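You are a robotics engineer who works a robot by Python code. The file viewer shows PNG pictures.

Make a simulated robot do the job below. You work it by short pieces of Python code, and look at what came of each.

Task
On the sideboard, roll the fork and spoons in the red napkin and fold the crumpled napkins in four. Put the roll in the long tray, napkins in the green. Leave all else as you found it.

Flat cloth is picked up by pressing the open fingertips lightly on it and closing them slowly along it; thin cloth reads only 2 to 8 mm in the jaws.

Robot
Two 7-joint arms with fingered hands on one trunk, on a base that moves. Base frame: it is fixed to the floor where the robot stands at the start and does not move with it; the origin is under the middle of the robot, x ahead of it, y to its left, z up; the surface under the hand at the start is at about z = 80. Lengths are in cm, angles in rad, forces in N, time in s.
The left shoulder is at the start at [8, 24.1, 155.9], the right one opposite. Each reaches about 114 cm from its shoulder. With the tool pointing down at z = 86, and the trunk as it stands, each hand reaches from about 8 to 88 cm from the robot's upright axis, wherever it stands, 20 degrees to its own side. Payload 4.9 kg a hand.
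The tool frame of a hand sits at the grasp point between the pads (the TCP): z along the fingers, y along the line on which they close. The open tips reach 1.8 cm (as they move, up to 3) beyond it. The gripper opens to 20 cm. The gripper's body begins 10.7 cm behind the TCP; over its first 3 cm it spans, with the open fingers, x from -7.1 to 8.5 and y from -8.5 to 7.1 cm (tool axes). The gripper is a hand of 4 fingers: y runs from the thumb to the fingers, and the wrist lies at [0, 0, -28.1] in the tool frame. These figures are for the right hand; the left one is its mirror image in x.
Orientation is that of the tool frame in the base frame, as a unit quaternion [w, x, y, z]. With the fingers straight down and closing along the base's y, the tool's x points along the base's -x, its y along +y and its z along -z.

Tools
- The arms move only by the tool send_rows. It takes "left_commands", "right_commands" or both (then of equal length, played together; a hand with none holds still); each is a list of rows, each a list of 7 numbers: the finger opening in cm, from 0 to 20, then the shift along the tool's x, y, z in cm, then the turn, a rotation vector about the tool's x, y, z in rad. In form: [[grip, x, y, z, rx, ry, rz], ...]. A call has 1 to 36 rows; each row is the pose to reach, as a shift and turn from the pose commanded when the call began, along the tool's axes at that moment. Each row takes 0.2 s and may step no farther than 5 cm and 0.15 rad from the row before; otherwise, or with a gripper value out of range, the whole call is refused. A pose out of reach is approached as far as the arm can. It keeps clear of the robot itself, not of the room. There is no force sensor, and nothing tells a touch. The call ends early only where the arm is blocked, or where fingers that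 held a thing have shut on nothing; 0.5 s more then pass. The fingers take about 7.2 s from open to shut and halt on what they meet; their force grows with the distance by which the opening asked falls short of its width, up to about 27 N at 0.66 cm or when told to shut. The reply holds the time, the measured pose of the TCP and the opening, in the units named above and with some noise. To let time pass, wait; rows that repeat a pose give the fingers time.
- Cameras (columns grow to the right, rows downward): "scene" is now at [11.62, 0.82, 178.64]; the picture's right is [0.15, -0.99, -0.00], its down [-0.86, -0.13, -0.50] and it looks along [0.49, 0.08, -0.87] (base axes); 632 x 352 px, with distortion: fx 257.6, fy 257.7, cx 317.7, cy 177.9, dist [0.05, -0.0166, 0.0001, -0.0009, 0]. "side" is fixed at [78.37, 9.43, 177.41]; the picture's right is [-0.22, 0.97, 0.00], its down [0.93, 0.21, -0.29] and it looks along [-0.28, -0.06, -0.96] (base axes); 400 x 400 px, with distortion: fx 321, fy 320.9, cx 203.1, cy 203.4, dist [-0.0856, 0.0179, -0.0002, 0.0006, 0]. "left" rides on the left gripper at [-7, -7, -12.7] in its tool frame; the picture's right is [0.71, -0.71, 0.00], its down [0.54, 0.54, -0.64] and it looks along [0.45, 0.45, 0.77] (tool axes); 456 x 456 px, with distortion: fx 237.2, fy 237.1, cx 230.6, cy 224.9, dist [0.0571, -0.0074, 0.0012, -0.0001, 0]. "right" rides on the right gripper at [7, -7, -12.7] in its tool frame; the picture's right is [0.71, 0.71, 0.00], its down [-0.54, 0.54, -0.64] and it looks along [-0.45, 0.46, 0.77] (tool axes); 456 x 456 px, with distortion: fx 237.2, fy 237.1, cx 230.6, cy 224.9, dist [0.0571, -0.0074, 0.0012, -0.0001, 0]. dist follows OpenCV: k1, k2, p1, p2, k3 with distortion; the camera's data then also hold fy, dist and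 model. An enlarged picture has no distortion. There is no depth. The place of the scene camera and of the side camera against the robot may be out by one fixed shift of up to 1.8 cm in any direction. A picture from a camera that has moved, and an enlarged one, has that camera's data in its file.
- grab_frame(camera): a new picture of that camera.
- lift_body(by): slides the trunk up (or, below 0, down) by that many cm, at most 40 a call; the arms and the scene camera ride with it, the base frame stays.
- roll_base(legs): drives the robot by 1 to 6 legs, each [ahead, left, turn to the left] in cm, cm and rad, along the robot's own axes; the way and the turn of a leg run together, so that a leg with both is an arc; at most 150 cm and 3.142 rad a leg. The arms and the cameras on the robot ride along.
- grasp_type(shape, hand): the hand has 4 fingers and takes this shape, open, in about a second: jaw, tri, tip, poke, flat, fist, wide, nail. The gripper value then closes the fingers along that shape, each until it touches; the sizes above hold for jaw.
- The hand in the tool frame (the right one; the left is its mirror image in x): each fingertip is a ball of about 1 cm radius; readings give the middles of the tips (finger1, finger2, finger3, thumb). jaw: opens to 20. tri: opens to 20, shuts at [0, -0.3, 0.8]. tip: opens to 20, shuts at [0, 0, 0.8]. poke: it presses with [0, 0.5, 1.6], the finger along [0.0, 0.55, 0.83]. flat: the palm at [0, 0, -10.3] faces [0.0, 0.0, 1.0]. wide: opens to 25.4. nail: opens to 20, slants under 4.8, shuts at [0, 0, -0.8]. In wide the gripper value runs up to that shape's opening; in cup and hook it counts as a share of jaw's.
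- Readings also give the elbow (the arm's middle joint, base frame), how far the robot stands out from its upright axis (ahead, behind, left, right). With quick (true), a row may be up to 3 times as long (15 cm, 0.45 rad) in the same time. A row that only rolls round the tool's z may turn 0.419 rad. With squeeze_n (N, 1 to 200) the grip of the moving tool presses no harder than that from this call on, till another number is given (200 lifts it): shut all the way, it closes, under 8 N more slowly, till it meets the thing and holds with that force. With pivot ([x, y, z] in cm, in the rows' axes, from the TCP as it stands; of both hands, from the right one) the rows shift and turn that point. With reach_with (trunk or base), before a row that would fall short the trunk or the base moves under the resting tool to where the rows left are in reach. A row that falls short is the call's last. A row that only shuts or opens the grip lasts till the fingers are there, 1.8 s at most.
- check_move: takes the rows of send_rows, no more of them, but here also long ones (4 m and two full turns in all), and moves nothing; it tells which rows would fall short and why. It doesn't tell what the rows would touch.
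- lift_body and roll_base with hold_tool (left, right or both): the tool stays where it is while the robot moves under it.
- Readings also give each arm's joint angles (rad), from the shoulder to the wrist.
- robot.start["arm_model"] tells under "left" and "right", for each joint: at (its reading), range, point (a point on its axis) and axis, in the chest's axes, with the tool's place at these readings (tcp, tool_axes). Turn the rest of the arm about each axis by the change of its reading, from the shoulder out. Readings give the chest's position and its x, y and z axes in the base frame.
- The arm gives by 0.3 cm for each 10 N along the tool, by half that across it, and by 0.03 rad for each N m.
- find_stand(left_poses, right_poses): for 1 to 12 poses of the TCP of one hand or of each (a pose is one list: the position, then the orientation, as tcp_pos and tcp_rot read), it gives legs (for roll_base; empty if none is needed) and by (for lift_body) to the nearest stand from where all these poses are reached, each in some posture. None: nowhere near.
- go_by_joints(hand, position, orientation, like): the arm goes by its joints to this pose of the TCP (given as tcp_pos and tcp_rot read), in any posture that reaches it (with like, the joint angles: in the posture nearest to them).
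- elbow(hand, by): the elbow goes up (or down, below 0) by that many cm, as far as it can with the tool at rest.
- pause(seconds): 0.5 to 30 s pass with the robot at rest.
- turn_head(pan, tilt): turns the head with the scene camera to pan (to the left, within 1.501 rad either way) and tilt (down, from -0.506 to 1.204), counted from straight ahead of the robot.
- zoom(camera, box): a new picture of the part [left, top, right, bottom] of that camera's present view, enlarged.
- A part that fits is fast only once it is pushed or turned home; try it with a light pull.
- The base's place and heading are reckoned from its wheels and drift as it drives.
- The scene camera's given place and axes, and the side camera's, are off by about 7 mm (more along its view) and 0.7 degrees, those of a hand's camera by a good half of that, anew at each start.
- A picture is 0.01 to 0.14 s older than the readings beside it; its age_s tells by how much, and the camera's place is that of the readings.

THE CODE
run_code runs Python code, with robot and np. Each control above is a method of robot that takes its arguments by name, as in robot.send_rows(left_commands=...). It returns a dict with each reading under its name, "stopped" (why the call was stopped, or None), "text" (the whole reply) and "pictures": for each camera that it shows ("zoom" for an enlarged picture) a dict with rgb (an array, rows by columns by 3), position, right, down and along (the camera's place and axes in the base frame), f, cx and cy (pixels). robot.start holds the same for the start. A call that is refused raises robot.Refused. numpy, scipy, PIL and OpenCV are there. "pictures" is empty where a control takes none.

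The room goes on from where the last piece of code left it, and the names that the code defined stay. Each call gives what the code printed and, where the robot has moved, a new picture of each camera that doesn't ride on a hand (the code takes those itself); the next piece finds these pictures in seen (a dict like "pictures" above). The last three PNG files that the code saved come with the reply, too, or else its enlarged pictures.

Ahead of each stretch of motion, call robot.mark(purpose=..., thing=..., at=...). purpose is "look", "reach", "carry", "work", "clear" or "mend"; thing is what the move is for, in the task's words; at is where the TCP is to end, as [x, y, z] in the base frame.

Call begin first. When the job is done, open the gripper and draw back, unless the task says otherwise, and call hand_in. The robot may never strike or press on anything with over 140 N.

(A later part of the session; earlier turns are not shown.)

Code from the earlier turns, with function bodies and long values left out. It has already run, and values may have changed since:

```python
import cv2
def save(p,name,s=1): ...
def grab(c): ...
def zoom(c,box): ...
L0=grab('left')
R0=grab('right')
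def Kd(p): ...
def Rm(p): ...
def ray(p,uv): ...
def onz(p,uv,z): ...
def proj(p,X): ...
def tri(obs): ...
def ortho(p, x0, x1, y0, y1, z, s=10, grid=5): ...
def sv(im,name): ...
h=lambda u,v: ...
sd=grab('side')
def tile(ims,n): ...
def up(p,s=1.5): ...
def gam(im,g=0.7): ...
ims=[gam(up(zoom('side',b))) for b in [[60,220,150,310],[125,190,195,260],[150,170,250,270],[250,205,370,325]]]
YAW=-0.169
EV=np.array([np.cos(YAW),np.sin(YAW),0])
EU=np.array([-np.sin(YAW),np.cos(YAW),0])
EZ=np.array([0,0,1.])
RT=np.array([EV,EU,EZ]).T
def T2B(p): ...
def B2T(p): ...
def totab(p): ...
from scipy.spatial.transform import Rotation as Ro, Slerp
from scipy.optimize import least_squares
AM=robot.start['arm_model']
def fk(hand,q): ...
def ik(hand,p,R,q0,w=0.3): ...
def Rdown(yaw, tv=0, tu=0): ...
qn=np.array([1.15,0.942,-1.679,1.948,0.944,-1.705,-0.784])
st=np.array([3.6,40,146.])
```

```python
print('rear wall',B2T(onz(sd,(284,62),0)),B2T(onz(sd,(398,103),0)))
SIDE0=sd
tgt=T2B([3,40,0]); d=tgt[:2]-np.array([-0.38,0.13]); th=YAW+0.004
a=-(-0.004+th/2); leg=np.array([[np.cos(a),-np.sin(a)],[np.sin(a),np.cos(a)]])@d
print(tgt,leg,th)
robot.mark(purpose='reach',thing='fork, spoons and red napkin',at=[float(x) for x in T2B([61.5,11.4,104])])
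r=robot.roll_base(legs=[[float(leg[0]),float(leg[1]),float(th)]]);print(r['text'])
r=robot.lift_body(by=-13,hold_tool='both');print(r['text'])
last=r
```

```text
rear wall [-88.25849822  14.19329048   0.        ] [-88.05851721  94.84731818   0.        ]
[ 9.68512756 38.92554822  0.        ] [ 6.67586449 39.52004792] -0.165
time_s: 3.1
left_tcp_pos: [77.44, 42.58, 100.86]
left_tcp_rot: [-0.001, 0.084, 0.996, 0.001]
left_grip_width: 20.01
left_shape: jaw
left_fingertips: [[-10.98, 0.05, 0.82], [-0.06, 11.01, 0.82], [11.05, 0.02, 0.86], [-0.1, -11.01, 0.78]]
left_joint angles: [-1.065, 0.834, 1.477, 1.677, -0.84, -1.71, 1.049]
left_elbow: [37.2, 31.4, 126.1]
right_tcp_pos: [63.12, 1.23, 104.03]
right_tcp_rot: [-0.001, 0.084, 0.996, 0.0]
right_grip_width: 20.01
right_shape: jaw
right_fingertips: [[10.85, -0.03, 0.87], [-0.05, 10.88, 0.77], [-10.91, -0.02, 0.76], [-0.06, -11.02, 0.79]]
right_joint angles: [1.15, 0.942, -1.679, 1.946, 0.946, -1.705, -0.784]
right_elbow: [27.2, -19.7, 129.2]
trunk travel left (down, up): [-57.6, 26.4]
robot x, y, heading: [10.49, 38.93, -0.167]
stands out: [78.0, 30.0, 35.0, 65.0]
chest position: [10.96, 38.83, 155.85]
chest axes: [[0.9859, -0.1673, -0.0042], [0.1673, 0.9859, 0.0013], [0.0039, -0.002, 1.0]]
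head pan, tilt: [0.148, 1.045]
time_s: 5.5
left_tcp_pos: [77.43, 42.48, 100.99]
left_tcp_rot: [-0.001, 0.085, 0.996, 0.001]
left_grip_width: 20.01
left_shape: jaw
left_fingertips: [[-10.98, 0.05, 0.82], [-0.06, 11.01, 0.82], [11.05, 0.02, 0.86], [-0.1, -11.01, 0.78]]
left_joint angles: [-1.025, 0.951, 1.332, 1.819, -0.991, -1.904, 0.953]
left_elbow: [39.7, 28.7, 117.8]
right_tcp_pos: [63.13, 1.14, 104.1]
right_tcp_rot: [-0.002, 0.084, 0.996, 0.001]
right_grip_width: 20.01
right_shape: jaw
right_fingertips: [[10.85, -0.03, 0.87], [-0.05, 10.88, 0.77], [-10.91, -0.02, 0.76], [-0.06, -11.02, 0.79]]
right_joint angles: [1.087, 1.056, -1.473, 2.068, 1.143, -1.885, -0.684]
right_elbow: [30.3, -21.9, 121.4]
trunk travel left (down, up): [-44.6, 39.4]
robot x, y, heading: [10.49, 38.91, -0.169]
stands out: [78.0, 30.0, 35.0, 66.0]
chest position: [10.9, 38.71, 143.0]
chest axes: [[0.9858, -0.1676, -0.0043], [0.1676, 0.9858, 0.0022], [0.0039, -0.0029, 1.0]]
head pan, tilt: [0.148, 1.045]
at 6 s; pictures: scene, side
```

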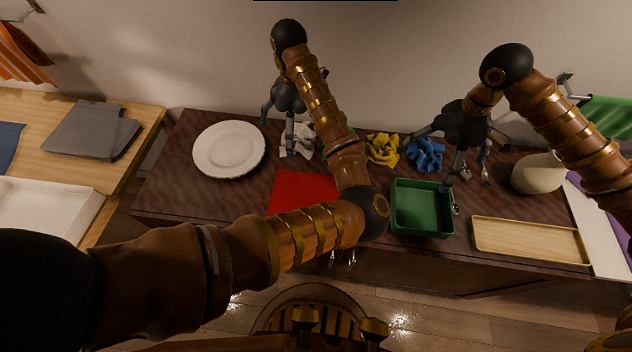

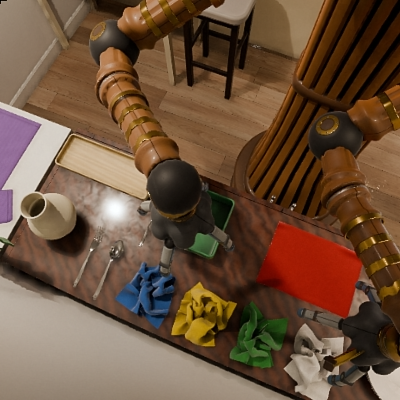

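```python
def G(c): return totab(grab(c))
def Z(c,box): return totab(zoom(c,box))
L1=G('left');R1=G('right');sd1=G('side');sc1=G('scene')
save(L1,'l.png',2);save(R1,'r.png',2)
print({k:np.round(v,3) for k,v in sd1.items() if k in('position','along')})
```

```text
{'position': array([ 75.667,  22.477, 177.41 ]), 'along': array([-0.267, -0.111, -0.957])}
at 6 s; pictures: l.png, r.png
```

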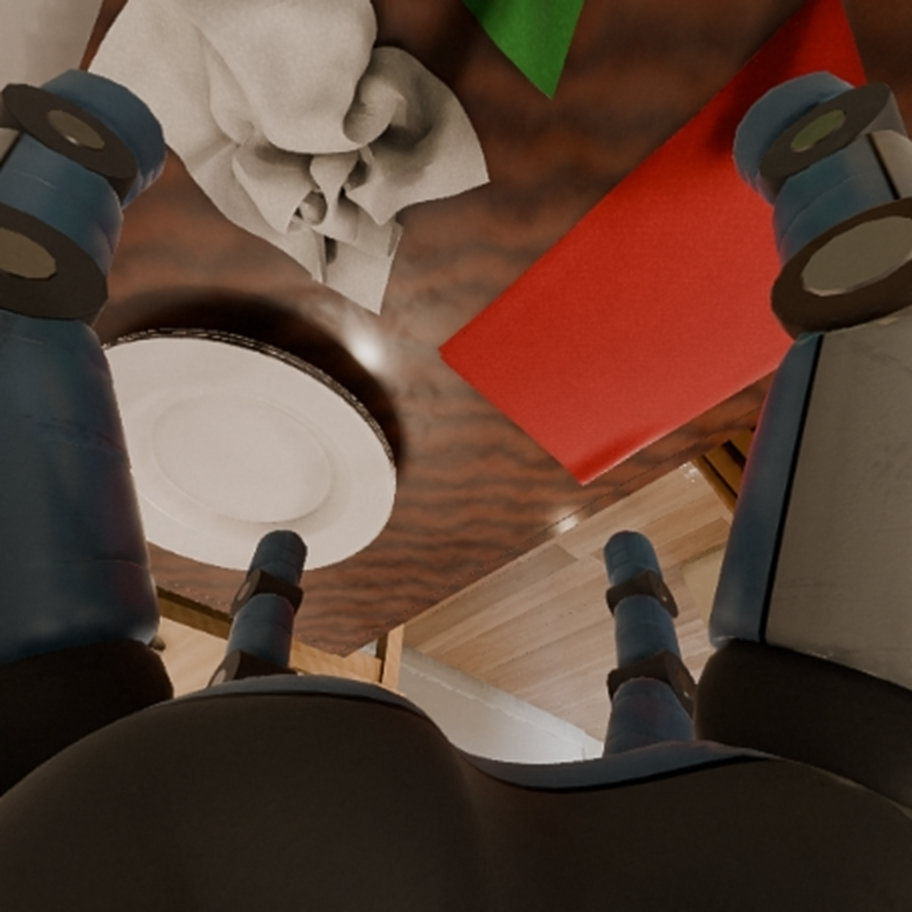

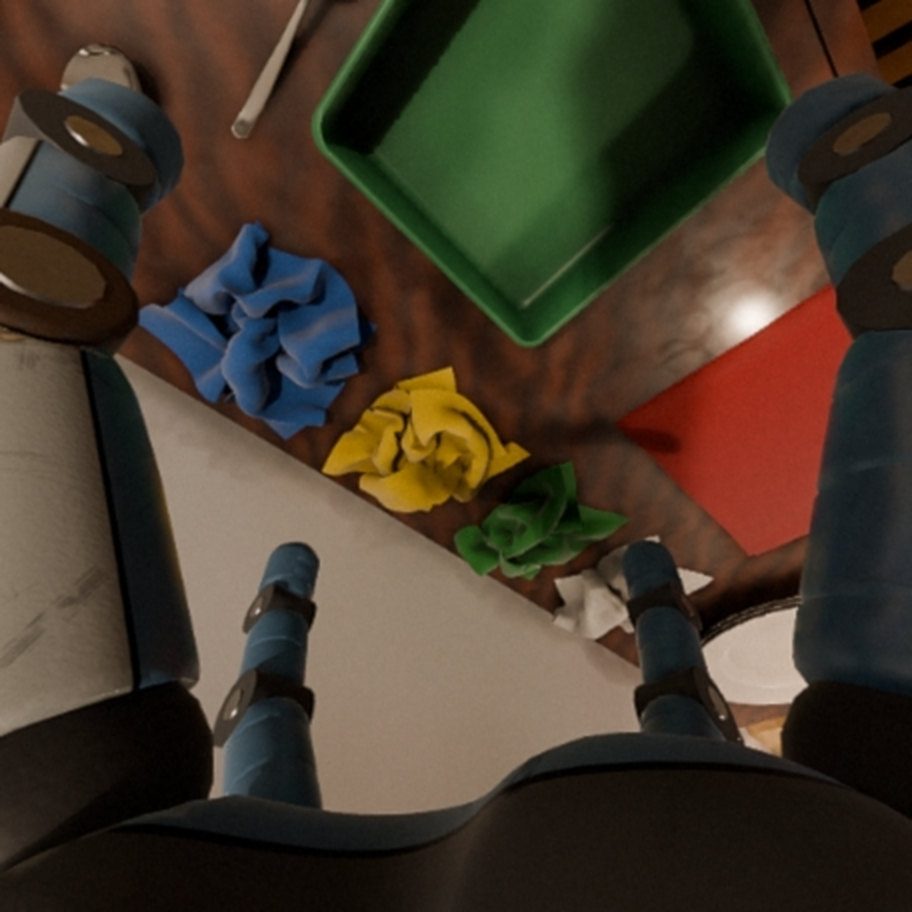

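```python
ZS={n:Z('side',[c[0]-40,c[1]-40,c[0]+40,c[1]+40]) for n,c in zip('bygw',[(147,293),(203,314),(258,335),(314,360)])}
ZS['f']=Z('side',[60,220,150,310]);ZS['t']=Z('side',[125,190,195,260]);ZS['rnl']=Z('side',[330,235,375,280]);ZS['rfl']=Z('side',[325,290,365,330])
ZS['rr']=Z('side',[235,215,305,285])
def tips(r,hand):
    R=Ro.from_quat(np.roll(r[hand+'_tcp_rot'],-1)).as_matrix()
    return np.array([B2T(np.array(r[hand+'_tcp_pos'])+R@np.array(t)) for t in r[hand+'_fingertips']])
def mark(p,pts,s=1.5,g=.7,col=(255,0,255)):
    im=gam(up(p,s),g)
    for uv in proj(p,pts):
        c=((uv+.5)*s-.5)
        if abs(c).max()<5000: cv2.drawMarker(im,(int(round(c[0])),int(round(c[1]))),col,cv2.MARKER_CROSS,12,1)
    return im
ZS['hr']=Z('side',[130,185,240,295]);ZS['hl']=Z('side',[290,280,400,390])
sv(tile([gam(up(ZS['rr'])),gam(up(ZS['y'])),mark(ZS['hr'],tips(last,'right')),mark(ZS['hl'],tips(last,'left'))],2),'a.png')
sv(tile([mark(L1,tips(last,'left'),1.5),mark(R1,tips(last,'right'),1.5)],2),'b.png')
```

```text
at 6 s; pictures: a.png, b.png
```

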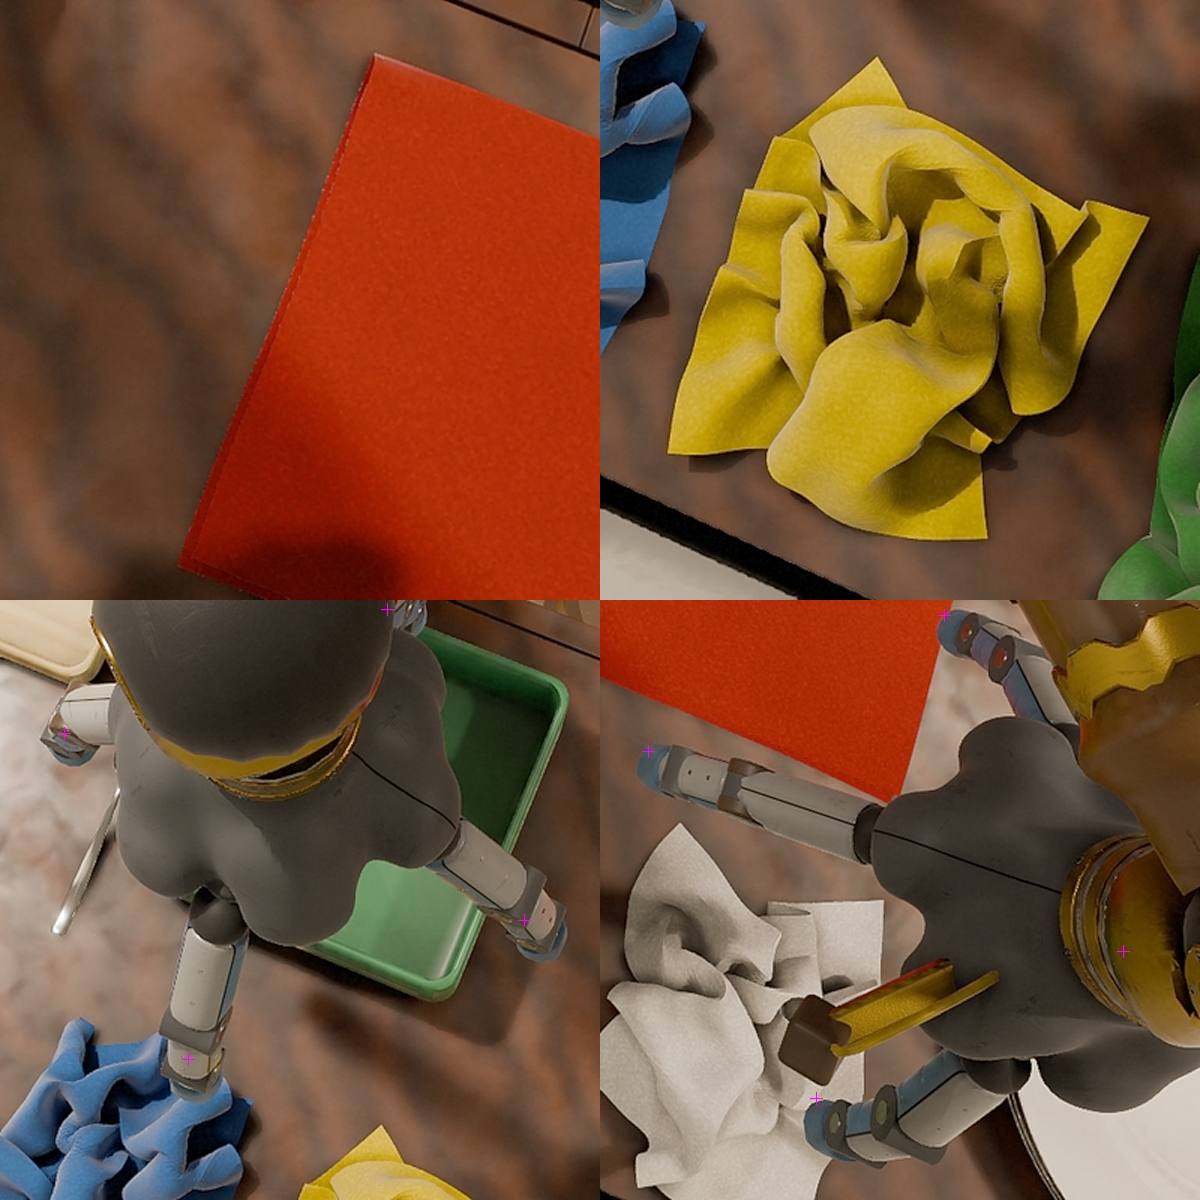

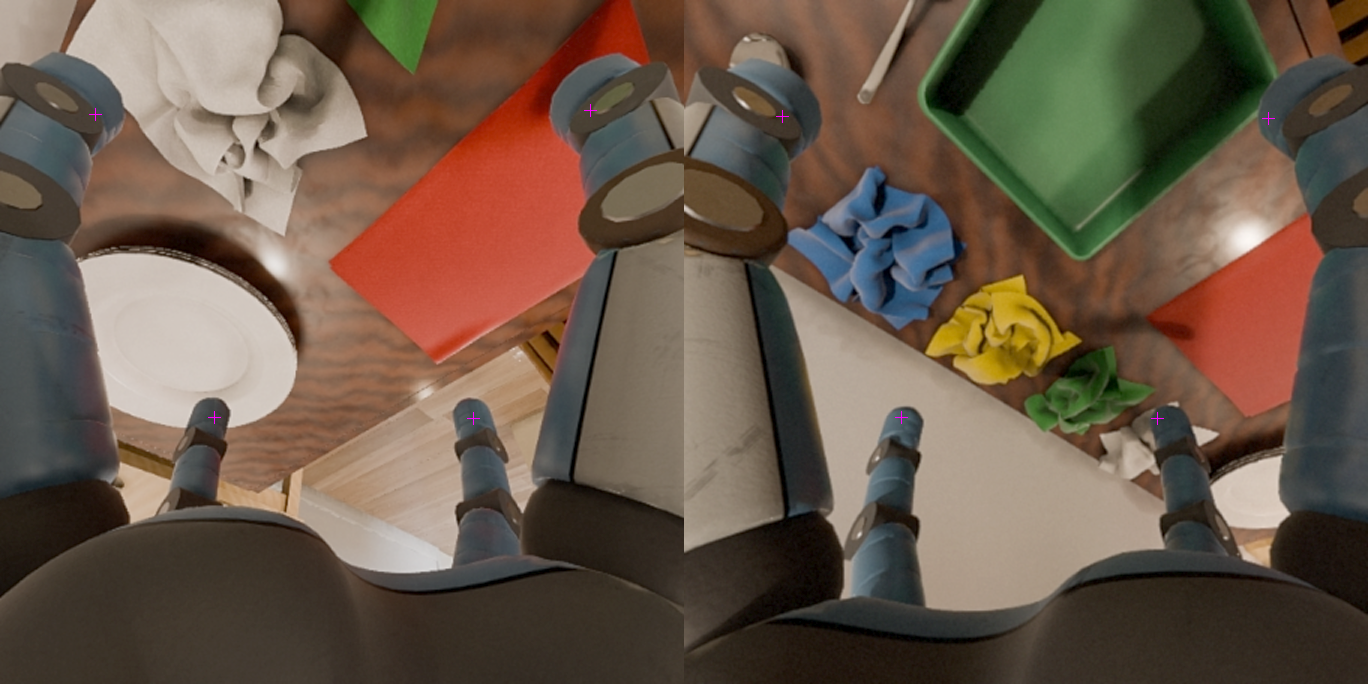

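```python
def px(u,v,s): return np.array([(u+.5)/s-.5,(v+.5)/s-.5])
L0t,R0t=totab(L0),totab(R0)
OBS=[] # (camname, pic, premove?, ptname, uv, sigma px)
def ob(cam,p,pre,s,sig,**kw):
    for n,uv in kw.items(): OBS.append((cam,p,pre,n,px(uv[0],uv[1],s),sig))
ob('left',L0t,1,2,.8,rFR=(350,284),rNR=(496,459),yNR=(288,143),gNR=(275,219),gNL=(165,308),wNR=(130,350))
ob('left',L1,0,2,.8,rFL=(441,353),rNL=(583,485),gNL=(551,98),wNR=(489,181),wNL=(379,315))
ob('right',R0t,1,2,.8,fE=(268,420),sE=(319,469),tE=(512,415),bFR=(379,491),yFR=(468,594),yNR=(589,542),yNL=(622,596),rFR=(750,673))
ob('right',R1,0,2,.8,tE=(238,137),bFL=(285,438),bNL=(376,326),yFR=(322,471),yNR=(452,367),yNL=(530,455),gNR=(571,462),gNL=(627,519),rFR=(618,423),rFL=(750,556),wNL=(713,579))
ob('side',ZS['b'],0,1.5,2,bFR=(65,342),bFL=(379,563),bNL=(518,176))
ob('side',ZS['y'],0,1.5,2,yFR=(68,454),yNR=(277,56),yNL=(549,216))
ob('side',ZS['g'],0,1.5,2,gNR=(250,45),gNL=(511,172))
ob('side',ZS['w'],0,1.5,2,wNR=(225,25),wNL=(501,131))
ob('side',ZS['f'],0,1.5,2,fE=(99,444),sE=(232,524))
ob('side',ZS['t'],0,1.5,2,tE=(129,487))
ob('side',ZS['rnl'],0,1.5,4,rNL=(466,278))
ob('side',ZS['rfl'],0,1.5,6,rFL=(325,408))
ob('side',ZS['rr'],0,1.5,3,rNR=(374,53),rFR=(177,567))
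tl,tr=tips(last,'left'),tips(last,'right')
KN=[] # known points
def kn(cam,p,s,sig,P,uvs):
    pr=proj(p,P)
    for uv in uvs:
        q=px(uv[0],uv[1],s);i=np.argmin(np.linalg.norm(pr-q,axis=1));KN.append((cam,p,P[i],q,sig))
kn('side',ZS['hl'],1.5,4,tl,[(57,170),(357,35),(226,526)])
kn('side',ZS['hr'],1.5,6,tr,[(73,145),(540,340),(198,480)])
kn('left',L1,1.5,2,tl,[(211,416),(469,416)]);kn('right',R1,1.5,2,tr,[(219,424),(484,423)])
kn('left',L1,1.5,4,tl,[(90,111),(585,110)]);kn('right',R1,1.5,4,tr,[(108,117),(601,115)])
CAL={c:np.zeros(6) for c in['left','right','side','scene']}
def corr(p,c,pre=None):
    q=dict(p);R=Rm(p).T
    R2=R@Ro.from_rotvec(c[3:]).as_matrix();pos=np.array(p['position'])+R@c[:3]
    if pre is not None:
        Rz=Ro.from_rotvec([0,0,pre[2]]).as_matrix();R2=Rz@R2;pos=Rz@pos+np.array([pre[0],pre[1],0])
    q['position']=pos;q['right'],q['down'],q['along']=R2.T
    return q
def BA(extra=None,verbose=True):
    names=sorted({o[3] for o in OBS});cams=['left','right','side','scene']
    P0=[]
    for n in names:
        oo=[o for o in OBS if o[3]==n]
        P0.append(onz(oo[-1][1],oo[-1][4],80))
    def un(x): return {c:x[6*i:6*i+6] for i,c in enumerate(cams)},x[24:27],dict(zip(names,x[27:].reshape(-1,3)))
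    def f(x):
        C,pre,P=un(x);r=[]
        for cam,p,pr,n,uv,s in OBS: r+=list((proj(corr(p,C[cam],pre if pr else None),P[n])[0]-uv)/s)
        for cam,p,X,uv,s in KN: r+=list((proj(corr(p,C[cam]),X)[0]-uv)/s)
        for c in cams:
            sp,sa=(.3,.006) if c in('left','right') else (1.3,.012)
            r+=list(C[c][:3]/sp)+list(C[c][3:]/sa)
        r+=list(pre/np.array([1,1,.01]))
        zs=[P[n][2] for n in names if n[0]=='r' and n[1]=='F'];r+=list((np.array(zs)-np.mean(zs))/.1)
        for n in names: r.append((P[n][2]-80)/10)
        if extra: r+=extra(C,P)
        return np.array(r)
    s=least_squares(f,np.r_[np.zeros(27),np.ravel(P0)],loss='soft_l1',x_scale='jac')
    C,pre,P=un(s.x);CAL.update(C)
    if verbose:
        print('rms',np.sqrt(np.mean(s.fun**2)),'max',np.abs(s.fun).max())
        for c in cams: print(c,C[c].round(3))
        print(pre.round(3))
        for n in names: print(n,P[n].round(2))
    return P
PT=BA()
```

```text
rms 10.32957534963605 max 101.50594631410897
left [ 0.174  0.096 -0.099 -0.003 -0.001 -0.006]
right [-0.293 -0.064  0.37   0.01  -0.004  0.004]
side [ 0.663 -0.562  0.319  0.001 -0.015 -0.003]
scene [ 0. -0. -0.  0. -0.  0.]
[ 0.262  0.093 -0.   ]
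bFL [88.05 12.66 79.35]
bFR [85.43 -2.52 79.63]
bNL [72.37 11.62 79.64]
fE [ 87.48 -15.53  79.59]
gNL [70.63 46.13 79.81]
gNR [70.11 34.92 79.56]
rFL [64.05 62.16 79.78]
rFR [64.17 33.91 79.82]
rNL [44.55 62.39 80.44]
rNR [44.15 34.23 79.64]
sE [88.25 -8.24 79.39]
tE [68.48 -2.44 79.45]
wNL [69.45 63.13 79.75]
wNR [70.1  51.33 79.85]
yFR [87.73 17.16 80.85]
yNL [72.32 31.17 79.55]
yNR [70.05 20.66 78.21]
at 6 s; pictures: none, as the robot has not moved
```

```python
for cam,p,pr,n,uv,s in OBS:
    e=proj(corr(p,CAL[cam],[.262,.093,0] if pr else None),PT[n])[0]-uv
    if np.abs(e).max()>2*s: print(cam,pr,n,e.round(1))
for cam,p,X,uv,s in KN: print(cam,(proj(corr(p,CAL[cam]),X)[0]-uv).round(1))
```

```text
left 1 rFR [-0.3  1.6]
left 1 yNR [ 81.3 -43.7]
right 1 yNR [ 5.6 -0.6]
right 1 rFR [-29.3 -42.1]
right 0 yNR [10.2  0.5]
right 0 rFR [-1.8  0.4]
side 0 yNR [35.3  2.1]
side [2.  0.5]
side [3.2 0.3]
side [ 1.8 -0.8]
side [1.2 0.8]
side [-3.9 -2.4]
side [-0.9 -3.9]
left [ 0.3 -1.6]
left [ 0.5 -0.3]
right [1.8 0.1]
right [-1.1  0.6]
left [ 1.7 -0.9]
left [-0.6 -0.9]
right [-3.5  0.6]
right [0.3 0.6]
at 6 s; pictures: none, as the robot has not moved
```

```python
for i,o in enumerate(OBS):
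    if o[0]=='left' and o[2]==1 and o[3]=='yNR': OBS[i]=o[:3]+('yNL',)+o[4:]
    if o[0]=='right' and o[2]==1 and o[3]=='rFR': OBS[i]=o[:3]+('rFL',)+o[4:]
PT=BA()
def G(c): return corr(totab(grab(c)),CAL[c])
def Z(c,box): return corr(totab(zoom(c,box)),CAL[c])
def Graw(c): return totab(grab(c))
def Zraw(c,box): return totab(zoom(c,box))
def top(v0,v1,u0,u1,z=79.7,s=20,cam='side',grid=5,g=.7):
    p=G(cam);uv=proj(p,[[v,u,z] for v in(v0,v1) for u in(u0,u1)])
    H,W=p['rgb'].shape[:2]
    b=[max(0,uv[:,0].min()-3),max(0,uv[:,1].min()-3),min(W,uv[:,0].max()+3),min(H,uv[:,1].max()+3)]
    q=Z(cam,b);q['rgb']=gam(np.asarray(q['rgb']),g)
    return ortho(q,v0,v1,u0,u1,z,s,grid)
sv(top(50,92,-42,5,s=20),'a.png')
sv(top(38,75,20,75,s=20),'b.png')
```

```text
rms 0.44496667919612726 max 1.9503727628105594
left [ 0.162  0.024 -0.022 -0.005 -0.001 -0.002]
right [-0.34  -0.19   0.295  0.001 -0.003  0.001]
side [ 0.445 -0.503  0.383  0.002 -0.012 -0.001]
scene [ 0. -0. -0. -0.  0.  0.]
[0.326 0.394 0.002]
bFL [87.8  12.72 80.1 ]
bFR [85.12 -2.25 80.61]
bNL [72.27 11.68 80.3 ]
fE [ 87.09 -15.07  80.64]
gNL [70.57 46.14 80.24]
gNR [70.05 34.9  80.24]
rFL [64.12 62.12 80.01]
rFR [64.26 34.05 80.  ]
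rNL [44.59 62.45 80.57]
rNR [44.3  34.4  80.07]
sE [87.88 -7.89 80.41]
tE [68.4  -2.18 80.29]
wNL [69.49 62.87 80.37]
wNR [70.05 51.28 80.21]
yFR [87.46 17.18 81.7 ]
yNL [72.28 31.07 80.32]
yNR [70.73 18.7  80.18]
at 6 s; pictures: a.png, b.png
```

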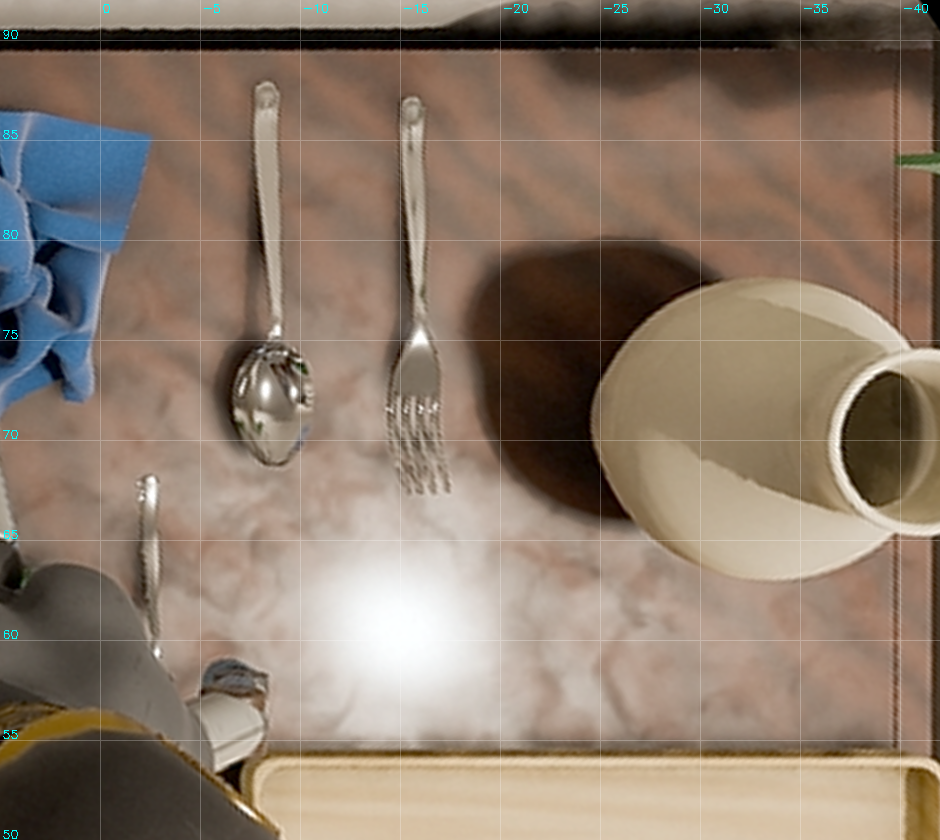

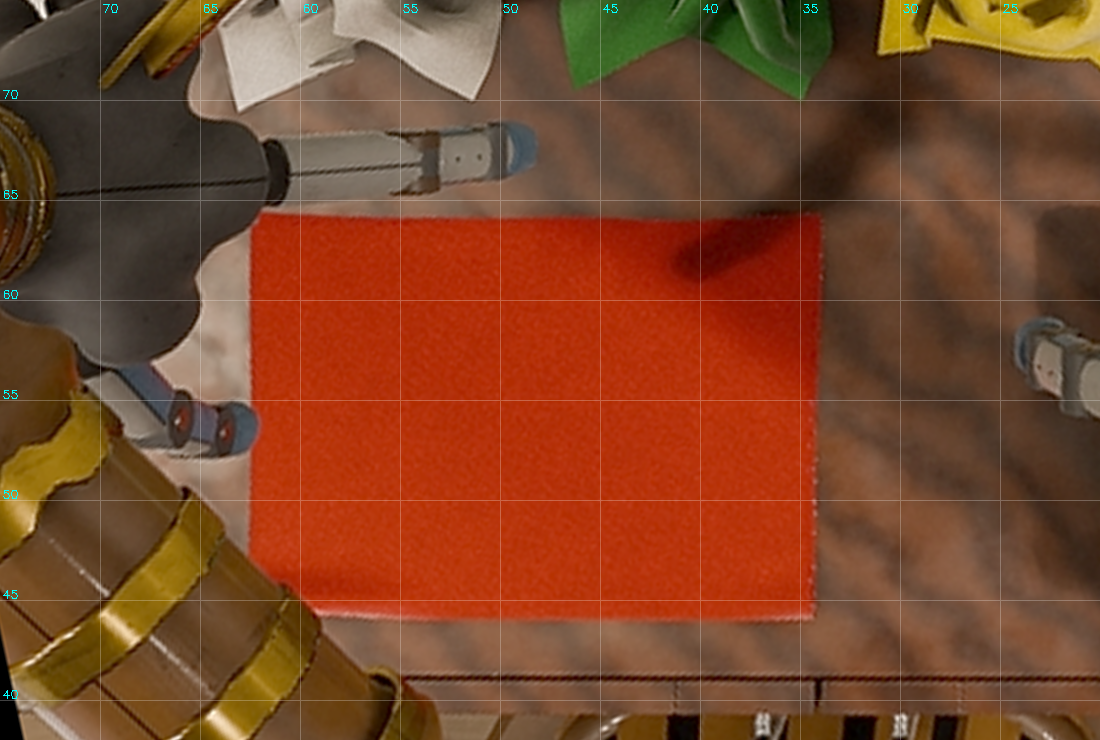

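```python
ZT=79.95
def meas(r,hand):
    return B2T(r[hand+'_tcp_pos']), RT.T@Ro.from_quat(np.roll(r[hand+'_tcp_rot'],-1)).as_matrix()
def quatB(R): return [float(x) for x in np.roll(Ro.from_matrix(RT@R).as_quat(),1)]
CMD={}
def sync(r,hands=('left','right')):
    for h_ in hands:
        p,R=meas(r,h_);CMD[h_]=[p,R,CMD[h_][2] if h_ in CMD else 20.]
sync(last)
def rows_of(hand,poses,base=None):
    p0,R0=(base or CMD[hand])[:2]
    return [[float(np.clip(g,0,20))]+[float(x) for x in R0.T@(np.array(p)-p0)]+[float(x) for x in Ro.from_matrix(R0.T@R).as_rotvec()] for p,R,g in poses]
def show(r,hands=('left','right')):
    for h_ in hands:
        p,R=meas(r,h_)
        print(h_,'t',r['time_s'],'pos',p.round(2),'err',(p-CMD[h_][0]).round(2),'rerr',Ro.from_matrix(R@CMD[h_][1].T).as_rotvec().round(3),'grip',r[h_+'_grip_width'],'q',r[h_+'_joint angles'],'elb',B2T(r[h_+'_elbow']).round(0))
    if r['stopped']: print('STOPPED',r['stopped'])
def play(left=None,right=None,quiet=False,**kw):
    global last
    seq={k:list(v) for k,v in(('left',left),('right',right)) if v}
    n=max(len(v) for v in seq.values())
    for v in seq.values(): v+=[v[-1]]*(n-len(v))
    nch=-(-n//36);m=-(-n//nch)
    for i in range(0,n,m):
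        args={k+'_commands':rows_of(k,v[i:i+m]) for k,v in seq.items()}
        r=robot.send_rows(**args,**kw);last=r
        for k,v in seq.items():
            e=v[i:i+m][-1];CMD[k]=[np.array(e[0],float),e[1],e[2]]
        if r['stopped']:
            show(r,seq.keys());print(r['text']);sync(r,seq.keys());raise RuntimeError('stopped: %s'%r['stopped'])
    if not quiet: show(r,seq.keys())
    return r
def curve(start,wps,blend=3.):
    # dense polyline through waypoints (p,R,g) with rounded corners
    W=[start]+list(wps);P=[np.array(w[0],float) for w in W]
    sl=Slerp(np.arange(len(W)),Ro.from_matrix([w[1] for w in W]));gs=[w[2] for w in W]
    ts=np.linspace(0,len(W)-1,(len(W)-1)*200+1)
    pts=np.array([np.interp(ts,np.arange(len(W)),[p[k] for p in P]) for k in range(3)]).T
    for i in range(1,len(W)-1):
        l0,l1=np.linalg.norm(P[i]-P[i-1]),np.linalg.norm(P[i+1]-P[i])
        if min(l0,l1)<1e-3: continue
        b=min(blend,l0*.49,l1*.49);ta,tb=i-b/l0,i+b/l1
        A=P[i]+(P[i-1]-P[i])*b/l0;B=P[i]+(P[i+1]-P[i])*b/l1
        m=(ts>=ta)&(ts<=tb);s=np.interp(ts[m],[ta,i,tb],[0,.5,1])[:,None]
        pts[m]=(1-s)**2*A+2*s*(1-s)*P[i]+s*s*B
    return ts,pts,sl(ts),np.interp(ts,np.arange(len(W)),gs)
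def path(start,wps,v=4.,w=.13,gr=.55,blend=3.,n=None,ease=(1,1)):
    if isinstance(start,str): start=CMD[start]
    ts,pts,Rs,gs=curve(start,wps,blend)
    vv=np.broadcast_to(np.array(v,float),(len(wps),))[np.minimum(ts[1:]-1e-9,len(wps)-1).astype(int)]
    dt=np.maximum.reduce([np.linalg.norm(np.diff(pts,axis=0),axis=1)/vv,(Rs[1:]*Rs[:-1].inv()).magnitude()/w,np.abs(np.diff(gs))/gr])+1e-9
    T=np.r_[0,np.cumsum(dt)];tot=T[-1]
    a,b=[min(1.*e,tot/2) for e in ease]   # rows lost to speeding up, slowing down
    N=int(np.ceil(tot+a+b-1e-6)); N=max(N,n or 1)
    tt=np.linspace(0,tot+a+b,2001);sp=np.minimum.reduce([np.ones_like(tt),tt/(2*a) if a else np.ones_like(tt),(tt[-1]-tt)/(2*b) if b else np.ones_like(tt)])
    S=np.r_[0,np.cumsum((sp[1:]+sp[:-1])/2)];S*=tot/S[-1]
    out=[]
    for k in range(1,N+1):
        s=np.interp(k/N*tt[-1],tt,S);i=min(int(np.searchsorted(T,s)),len(T)-1) if k<N else len(T)-1
        out.append((pts[i].copy(),Rs[i].as_matrix(),float(gs[i])))
    return out
def both(wl,wr,sl='left',sr='right',**kw):
    n=max(len(path(sl,wl,**kw)),len(path(sr,wr,**kw)))
    return path(sl,wl,n=n,**kw),path(sr,wr,n=n,**kw)
def check(left=None,right=None):
    a={}
    for k,v in(('left',left),('right',right)):
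        if v:
            idx=np.unique(np.linspace(0,len(v)-1,min(len(v),30)).round().astype(int));a[k+'_commands']=rows_of(k,[v[i] for i in idx])
    r=robot.check_move(**a);print(r['text'])
def mk(purpose,thing,p): robot.mark(purpose=purpose,thing=thing,at=[round(float(x),1) for x in T2B(p)])
mk('reach','fork',(76,-15.7,80.5))
r=robot.grasp_type(shape='nail',hand='right');last=r;print(r['text'])
save(grab('right'),'r.png',1.5);sv(gam(up(zoom('scene',[380,40,560,200]),1.5)),'a.png');sv(gam(up(zoom('side',[110,140,260,290]),2)),'b.png')
```

```text
time_s: 6.4
left_tcp_pos: [77.41, 42.48, 100.92]
left_tcp_rot: [-0.001, 0.085, 0.996, 0.001]
left_grip_width: 20.01
left_shape: jaw
left_fingertips: [[-10.98, 0.05, 0.82], [-0.06, 11.01, 0.82], [11.05, 0.02, 0.86], [-0.1, -11.01, 0.78]]
left_joint angles: [-1.025, 0.949, 1.332, 1.819, -0.991, -1.904, 0.955]
left_elbow: [39.7, 28.7, 117.8]
right_tcp_pos: [63.13, 1.14, 104.04]
right_tcp_rot: [-0.002, 0.084, 0.996, 0.001]
right_grip_width: 20.01
right_shape: nail
right_fingertips: [[14.32, 0.0, -1.09], [-0.05, 10.88, 0.77], [-14.31, 0.02, -1.11], [-0.06, -11.02, 0.79]]
right_joint angles: [1.087, 1.056, -1.475, 2.066, 1.143, -1.883, -0.686]
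right_elbow: [30.2, -21.9, 121.3]
trunk travel left (down, up): [-44.6, 39.4]
robot x, y, heading: [10.49, 38.91, -0.169]
stands out: [78.0, 30.0, 35.0, 66.0]
chest position: [10.89, 38.72, 143.01]
chest axes: [[0.9858, -0.1676, -0.0042], [0.1676, 0.9858, 0.0021], [0.0038, -0.0028, 1.0]]
head pan, tilt: [0.148, 1.045]
at 6 s; pictures: scene, side, r.png, a.png, b.png
```

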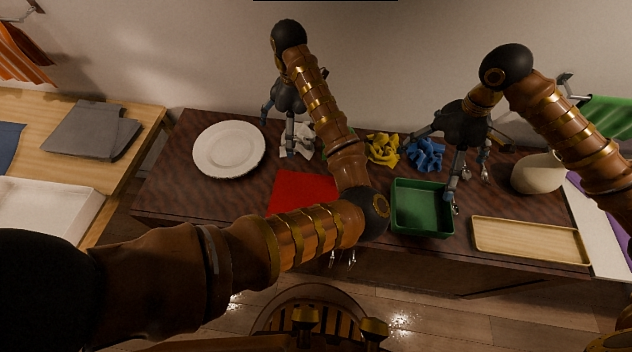

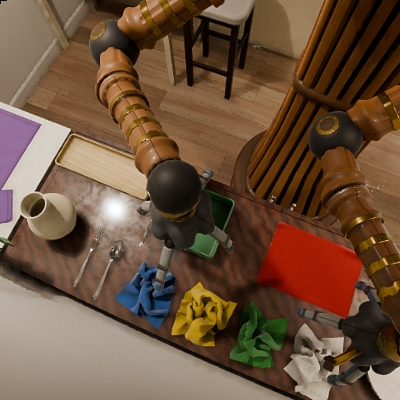

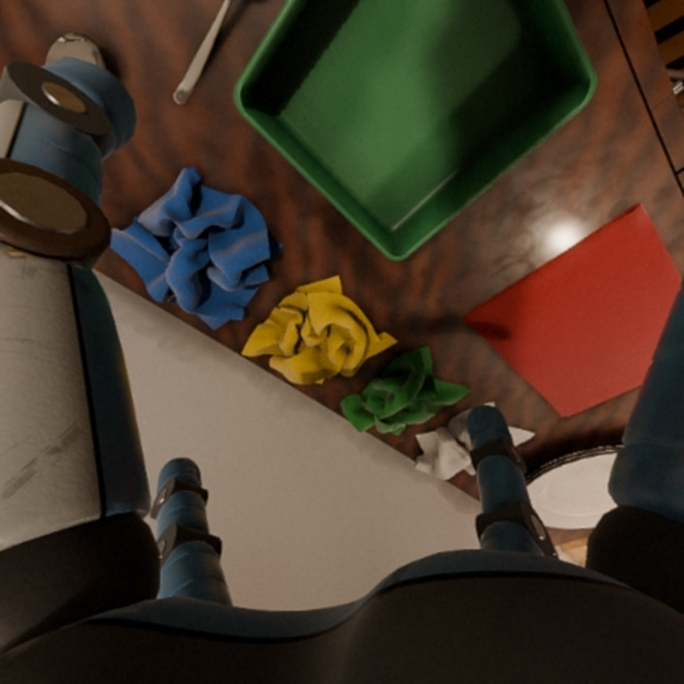

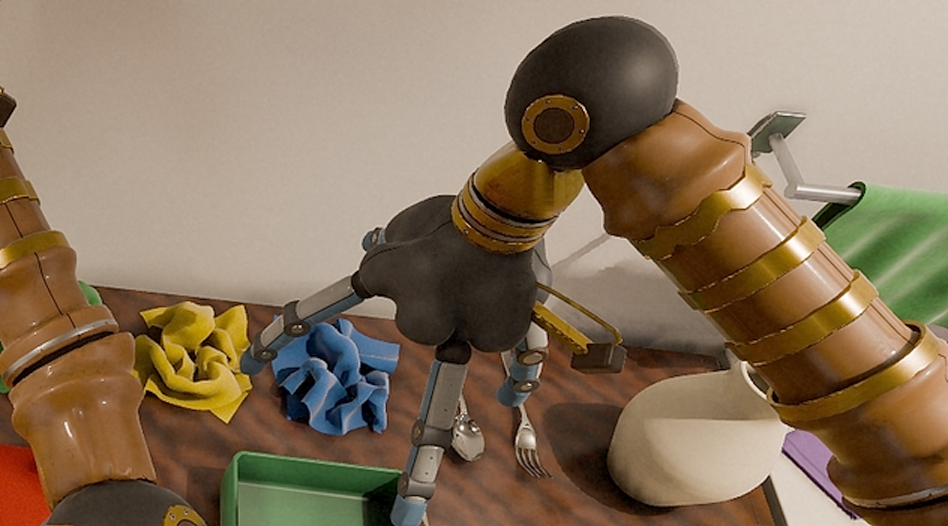

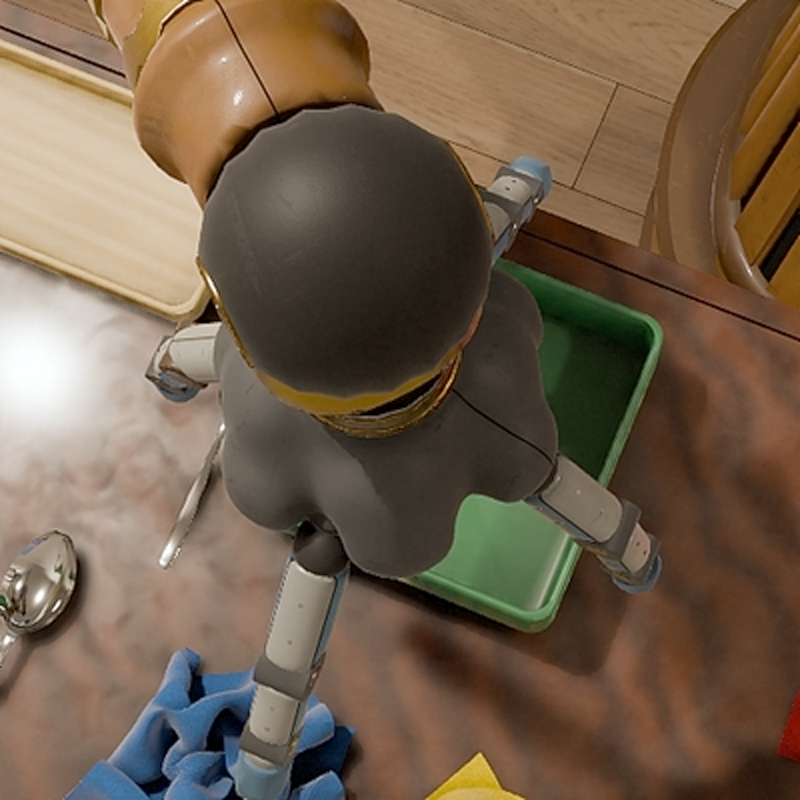

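```python
def chest(r): return B2T(r['chest position']), RT.T@np.array(r['chest axes']).T
def fkT(hand,q,r=None):
    c,C=chest(r or last);p,R,pts=fk(hand,q);return c+C@p,C@R,[c+C@x for x in pts]
print(fkT('left',last['left_joint angles'])[0],CMD['left'][0],chest(last))
c,C=chest(last)
if np.linalg.norm(fkT('left',last['left_joint angles'])[0]-CMD['left'][0])>2:
    def chest(r): return B2T(r['chest position']), RT.T@np.array(r['chest axes'])
    print('other',fkT('left',last['left_joint angles'])[0],chest(last))
def ikT(hand,p,R,q0=qn,w=.3):
    c,C=chest(last);return ik(hand,C.T@(np.array(p)-c),C.T@R,np.array(q0),w)
q1,e=ikT('left',(47,80,100),Rdown(np.pi));print(q1.round(2),e)
q0=np.array(last['left_joint angles'])
for s in np.linspace(0,1,9):
    p,R,pts=fkT('left',q0+s*(q1-q0));print(round(s,2),p.round(0),R[:,2].round(2),pts[3].round(0))
hov=path('right',[((66,2,102),Rdown(-np.pi/2),12.3),((72,-8.6,92),Rdown(-np.pi+1e-3),5.)])
print(len(hov));check(right=hov)
```

```text
[ 68.66453802  55.15297496 101.14762156] [ 69.18189517  54.89827575 100.99      ] (array([  4.2222797 ,  40.00003568, 143.01      ]), array([[ 9.99945521e-01, -5.96007720e-04,  4.21681384e-03],
       [ 5.96007720e-04,  9.99945521e-01, -2.12096229e-03],
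       [-4.20000000e-03,  2.10000000e-03,  1.00000000e+00]]))
[ 1.62  1.07 -1.75  2.33  1.09 -1.79 -0.87] 0.0025054943059781352
0.0 [ 69.  55. 101.] [ 0.  0. -1.] [ 34.  35. 118.]
0.12 [ 81.  65. 119.] [ 0.43  0.04 -0.9 ] [ 43.  43. 120.]
0.25 [ 86.  73. 137.] [ 0.73  0.14 -0.67] [ 49.  53. 121.]
0.38 [ 85.  76. 149.] [ 0.88  0.2  -0.44] [ 51.  64. 122.]
0.5 [ 84.  75. 153.] [ 0.92  0.19 -0.34] [ 50.  75. 123.]
0.62 [ 82.  74. 147.] [ 0.89  0.16 -0.42] [ 45.  86. 123.]
0.75 [ 78.  76. 132.] [ 0.75  0.15 -0.64] [ 37.  95. 122.]
0.88 [ 66.  79. 114.] [ 0.44  0.13 -0.89] [ 26. 101. 122.]
1.0 [ 47.  80. 100.] [-0.  0. -1.] [ 14. 103. 121.]
30
every row is in reach
right fingertips at the last pose, as now bent (base frame): [[83.6, -22.8, 93.2], [67.6, -31.2, 91.3], [55.4, -18.1, 93.1], [71.3, -9.6, 91.3]]
at 6 s; pictures: scene, side
```

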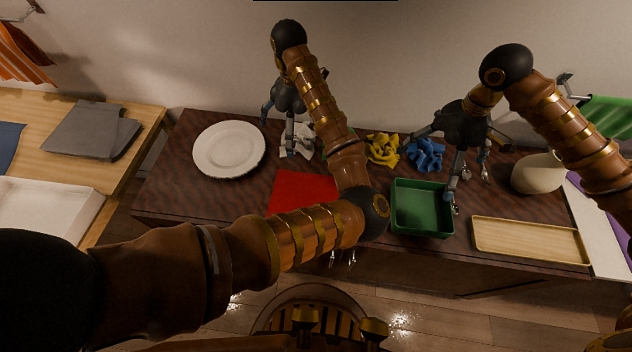

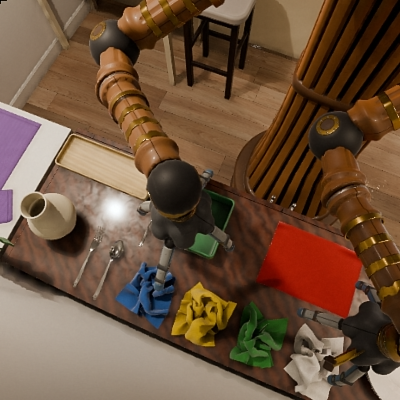

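```python
def sim(q0,q1,hand='left'):
    P=[fkT(hand,q0+s*(q1-q0)) for s in np.linspace(0,1,21)]
    tp=np.array([[p+R@np.array(t) for t in[(11,0,1.8),(-11,0,1.8),(0,11,1.8),(0,-11,1.8)]] for p,R,_ in P]).reshape(-1,3)
    a,b=P[0][0],P[-1][0]
    dev=max(np.linalg.norm(p-(a+s*(b-a))) for (p,_,_),s in zip(P,np.linspace(0,1,21)))
    return round(dev,1),tp[:,0].max().round(1),tp[:,2].min().round(1),min(x[2][3][2] for x in P).round(1)
def ikj1(hand,p,R,j3,q0):
    c,C=chest(last);p=C.T@(np.array(p)-c);R=C.T@R;rg=np.array(AM[hand]['range'])
    def f(q):
        a,b,_=fk(hand,q);return np.r_[a-p,30*Ro.from_matrix(b@R.T).as_rotvec(),10*(q[2]-j3)]
    s=least_squares(f,np.clip(q0,rg[:,0]+.02,rg[:,1]-.02),bounds=(rg[:,0]+.01,rg[:,1]-.01));return s.x,np.linalg.norm(s.fun)
for p in [(66,72,93),(62,85,93),(66,85,95),(60,95,95)]:
    q=q0.copy();out=[]
    for j3 in [1.3,.9,.5,0,-.5,-.9,-1.3]:
        q,e=ikj1('left',p,Rdown(np.pi/2),j3,q);out.append(q);print(p,j3,q.round(2),round(e,2),fkT('left',q)[2][3].round(0))
    print(sim(out[0],out[-1]),sim(out[1],out[-2]),sim(out[2],out[-3]))
lp=path('left',[((64,80,94),Rdown(np.pi/2),12)]);check(left=lp)
```

```text
(66, 72, 93) 1.3 [-0.78  0.69  1.3   1.83 -0.71 -1.94  2.39] 0.0 [ 35.  47. 109.]
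(66, 72, 93) 0.9 [-0.67  0.52  1.06  1.81 -0.52 -2.    2.57] 2.24 [ 33.  52. 105.]
(66, 72, 93) 0.5 [-0.34  0.31  0.57  1.84 -0.2  -2.    2.84] 3.98 [ 28.  61. 101.]
(66, 72, 93) 0 [ 0.13  0.25  0.01  1.85 -0.   -2.    2.99] 4.31 [ 27.  66. 101.]
(66, 72, 93) -0.5 [ 0.46  0.26 -0.34  1.87  0.1  -2.    2.99] 5.19 [ 26.  70. 101.]
(66, 72, 93) -0.9 [ 0.69  0.26 -0.6   1.9   0.17 -2.    2.99] 6.71 [ 25.  72. 101.]
(66, 72, 93) -1.3 [ 0.9   0.26 -0.82  1.95  0.21 -2.    2.99] 8.73 [ 23.  74. 101.]
(np.float64(20.0), np.float64(85.4), np.float64(87.6), np.float64(100.5)) (np.float64(10.6), np.float64(83.1), np.float64(87.5), np.float64(100.7)) (np.float64(2.2), np.float64(79.3), np.float64(87.4), np.float64(100.8))
(62, 85, 93) 1.3 [-0.53  0.67  1.3   1.84 -0.7  -1.95  2.14] 0.0 [ 38.  53. 109.]
(62, 85, 93) 0.9 [-0.44  0.52  1.07  1.82 -0.52 -2.    2.32] 2.44 [ 35.  58. 105.]
(62, 85, 93) 0.5 [-0.1   0.29  0.56  1.85 -0.19 -2.    2.6 ] 4.12 [ 28.  65. 101.]
(62, 85, 93) 0 [ 0.39  0.24 -0.    1.87  0.   -2.    2.75] 4.41 [ 25.  70. 101.]
(62, 85, 93) -0.5 [ 0.87  0.29 -0.56  1.85  0.19 -2.    2.91] 4.12 [ 24.  75. 101.]
(62, 85, 93) -0.9 [ 1.12  0.37 -0.88  1.86  0.33 -2.    2.99] 3.46 [ 23.  80. 102.]
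(62, 85, 93) -1.3 [ 1.24  0.39 -1.02  1.89  0.38 -2.    2.99] 4.9 [ 21.  81. 103.]
(np.float64(22.6), np.float64(82.6), np.float64(88.5), np.float64(102.5)) (np.float64(13.8), np.float64(81.2), np.float64(88.3), np.float64(102.3)) (np.float64(3.2), np.float64(76.4), np.float64(87.6), np.float64(101.2))
(66, 85, 95) 1.3 [-0.49  0.8   1.3   1.75 -0.82 -1.89  2.12] 0.0 [ 43.  52. 113.]
(66, 85, 95) 0.9 [-0.38  0.62  1.03  1.74 -0.59 -2.    2.31] 1.64 [ 39.  58. 108.]
(66, 85, 95) 0.5 [-0.15  0.43  0.64  1.75 -0.31 -2.    2.54] 4.07 [ 34.  64. 104.]
(66, 85, 95) 0 [ 0.36  0.34 -0.    1.77  0.   -2.    2.78] 4.72 [ 29.  71. 102.]
(66, 85, 95) -0.5 [ 0.85  0.42 -0.6   1.75  0.28 -2.    2.99] 4.08 [ 27.  79. 104.]
(66, 85, 95) -0.9 [ 0.98  0.45 -0.77  1.77  0.36 -2.    2.99] 4.2 [ 26.  81. 104.]
(66, 85, 95) -1.3 [ 1.08  0.47 -0.89  1.8   0.41 -2.    2.99] 6.26 [ 25.  83. 104.]
(np.float64(24.1), np.float64(86.8), np.float64(90.4), np.float64(104.4)) (np.float64(13.9), np.float64(84.8), np.float64(90.2), np.float64(104.1)) (np.float64(5.5), np.float64(82.1), np.float64(89.8), np.float64(103.6))
(60, 95, 95) 1.3 [-0.31  0.78  1.3   1.78 -0.8  -1.91  1.92] 0.0 [ 44.  58. 112.]
(60, 95, 95) 0.9 [-0.21  0.61  1.05  1.77 -0.6  -2.    2.09] 1.98 [ 39.  62. 108.]
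(60, 95, 95) 0.5 [ 0.04  0.4   0.64  1.78 -0.29 -2.    2.35] 4.4 [ 32.  68. 103.]
(60, 95, 95) 0 [ 0.56  0.31 -0.    1.81  0.   -2.    2.58] 4.97 [ 27.  74. 102.]
(60, 95, 95) -0.5 [ 1.08  0.4  -0.64  1.78  0.29 -2.    2.81] 4.4 [ 23.  82. 103.]
(60, 95, 95) -0.9 [ 1.31  0.56 -0.99  1.77  0.54 -2.    2.99] 2.24 [ 22.  88. 106.]
(60, 95, 95) -1.3 [ 1.37  0.59 -1.07  1.8   0.57 -2.    2.99] 3.2 [ 20.  90. 107.]
(np.float64(27.7), np.float64(82.2), np.float64(91.9), np.float64(106.9)) (np.float64(18.4), np.float64(81.3), np.float64(91.6), np.float64(106.4)) (np.float64(5.5), np.float64(75.8), np.float64(89.7), np.float64(103.2))
every row is in reach
left fingertips at the last pose, as now bent (base frame): [[78.2, 79.1, 93.1], [65.5, 70.1, 93.1], [74.6, 57.4, 93.1], [87.2, 66.4, 93.1]]
at 6 s; pictures: scene, side
```

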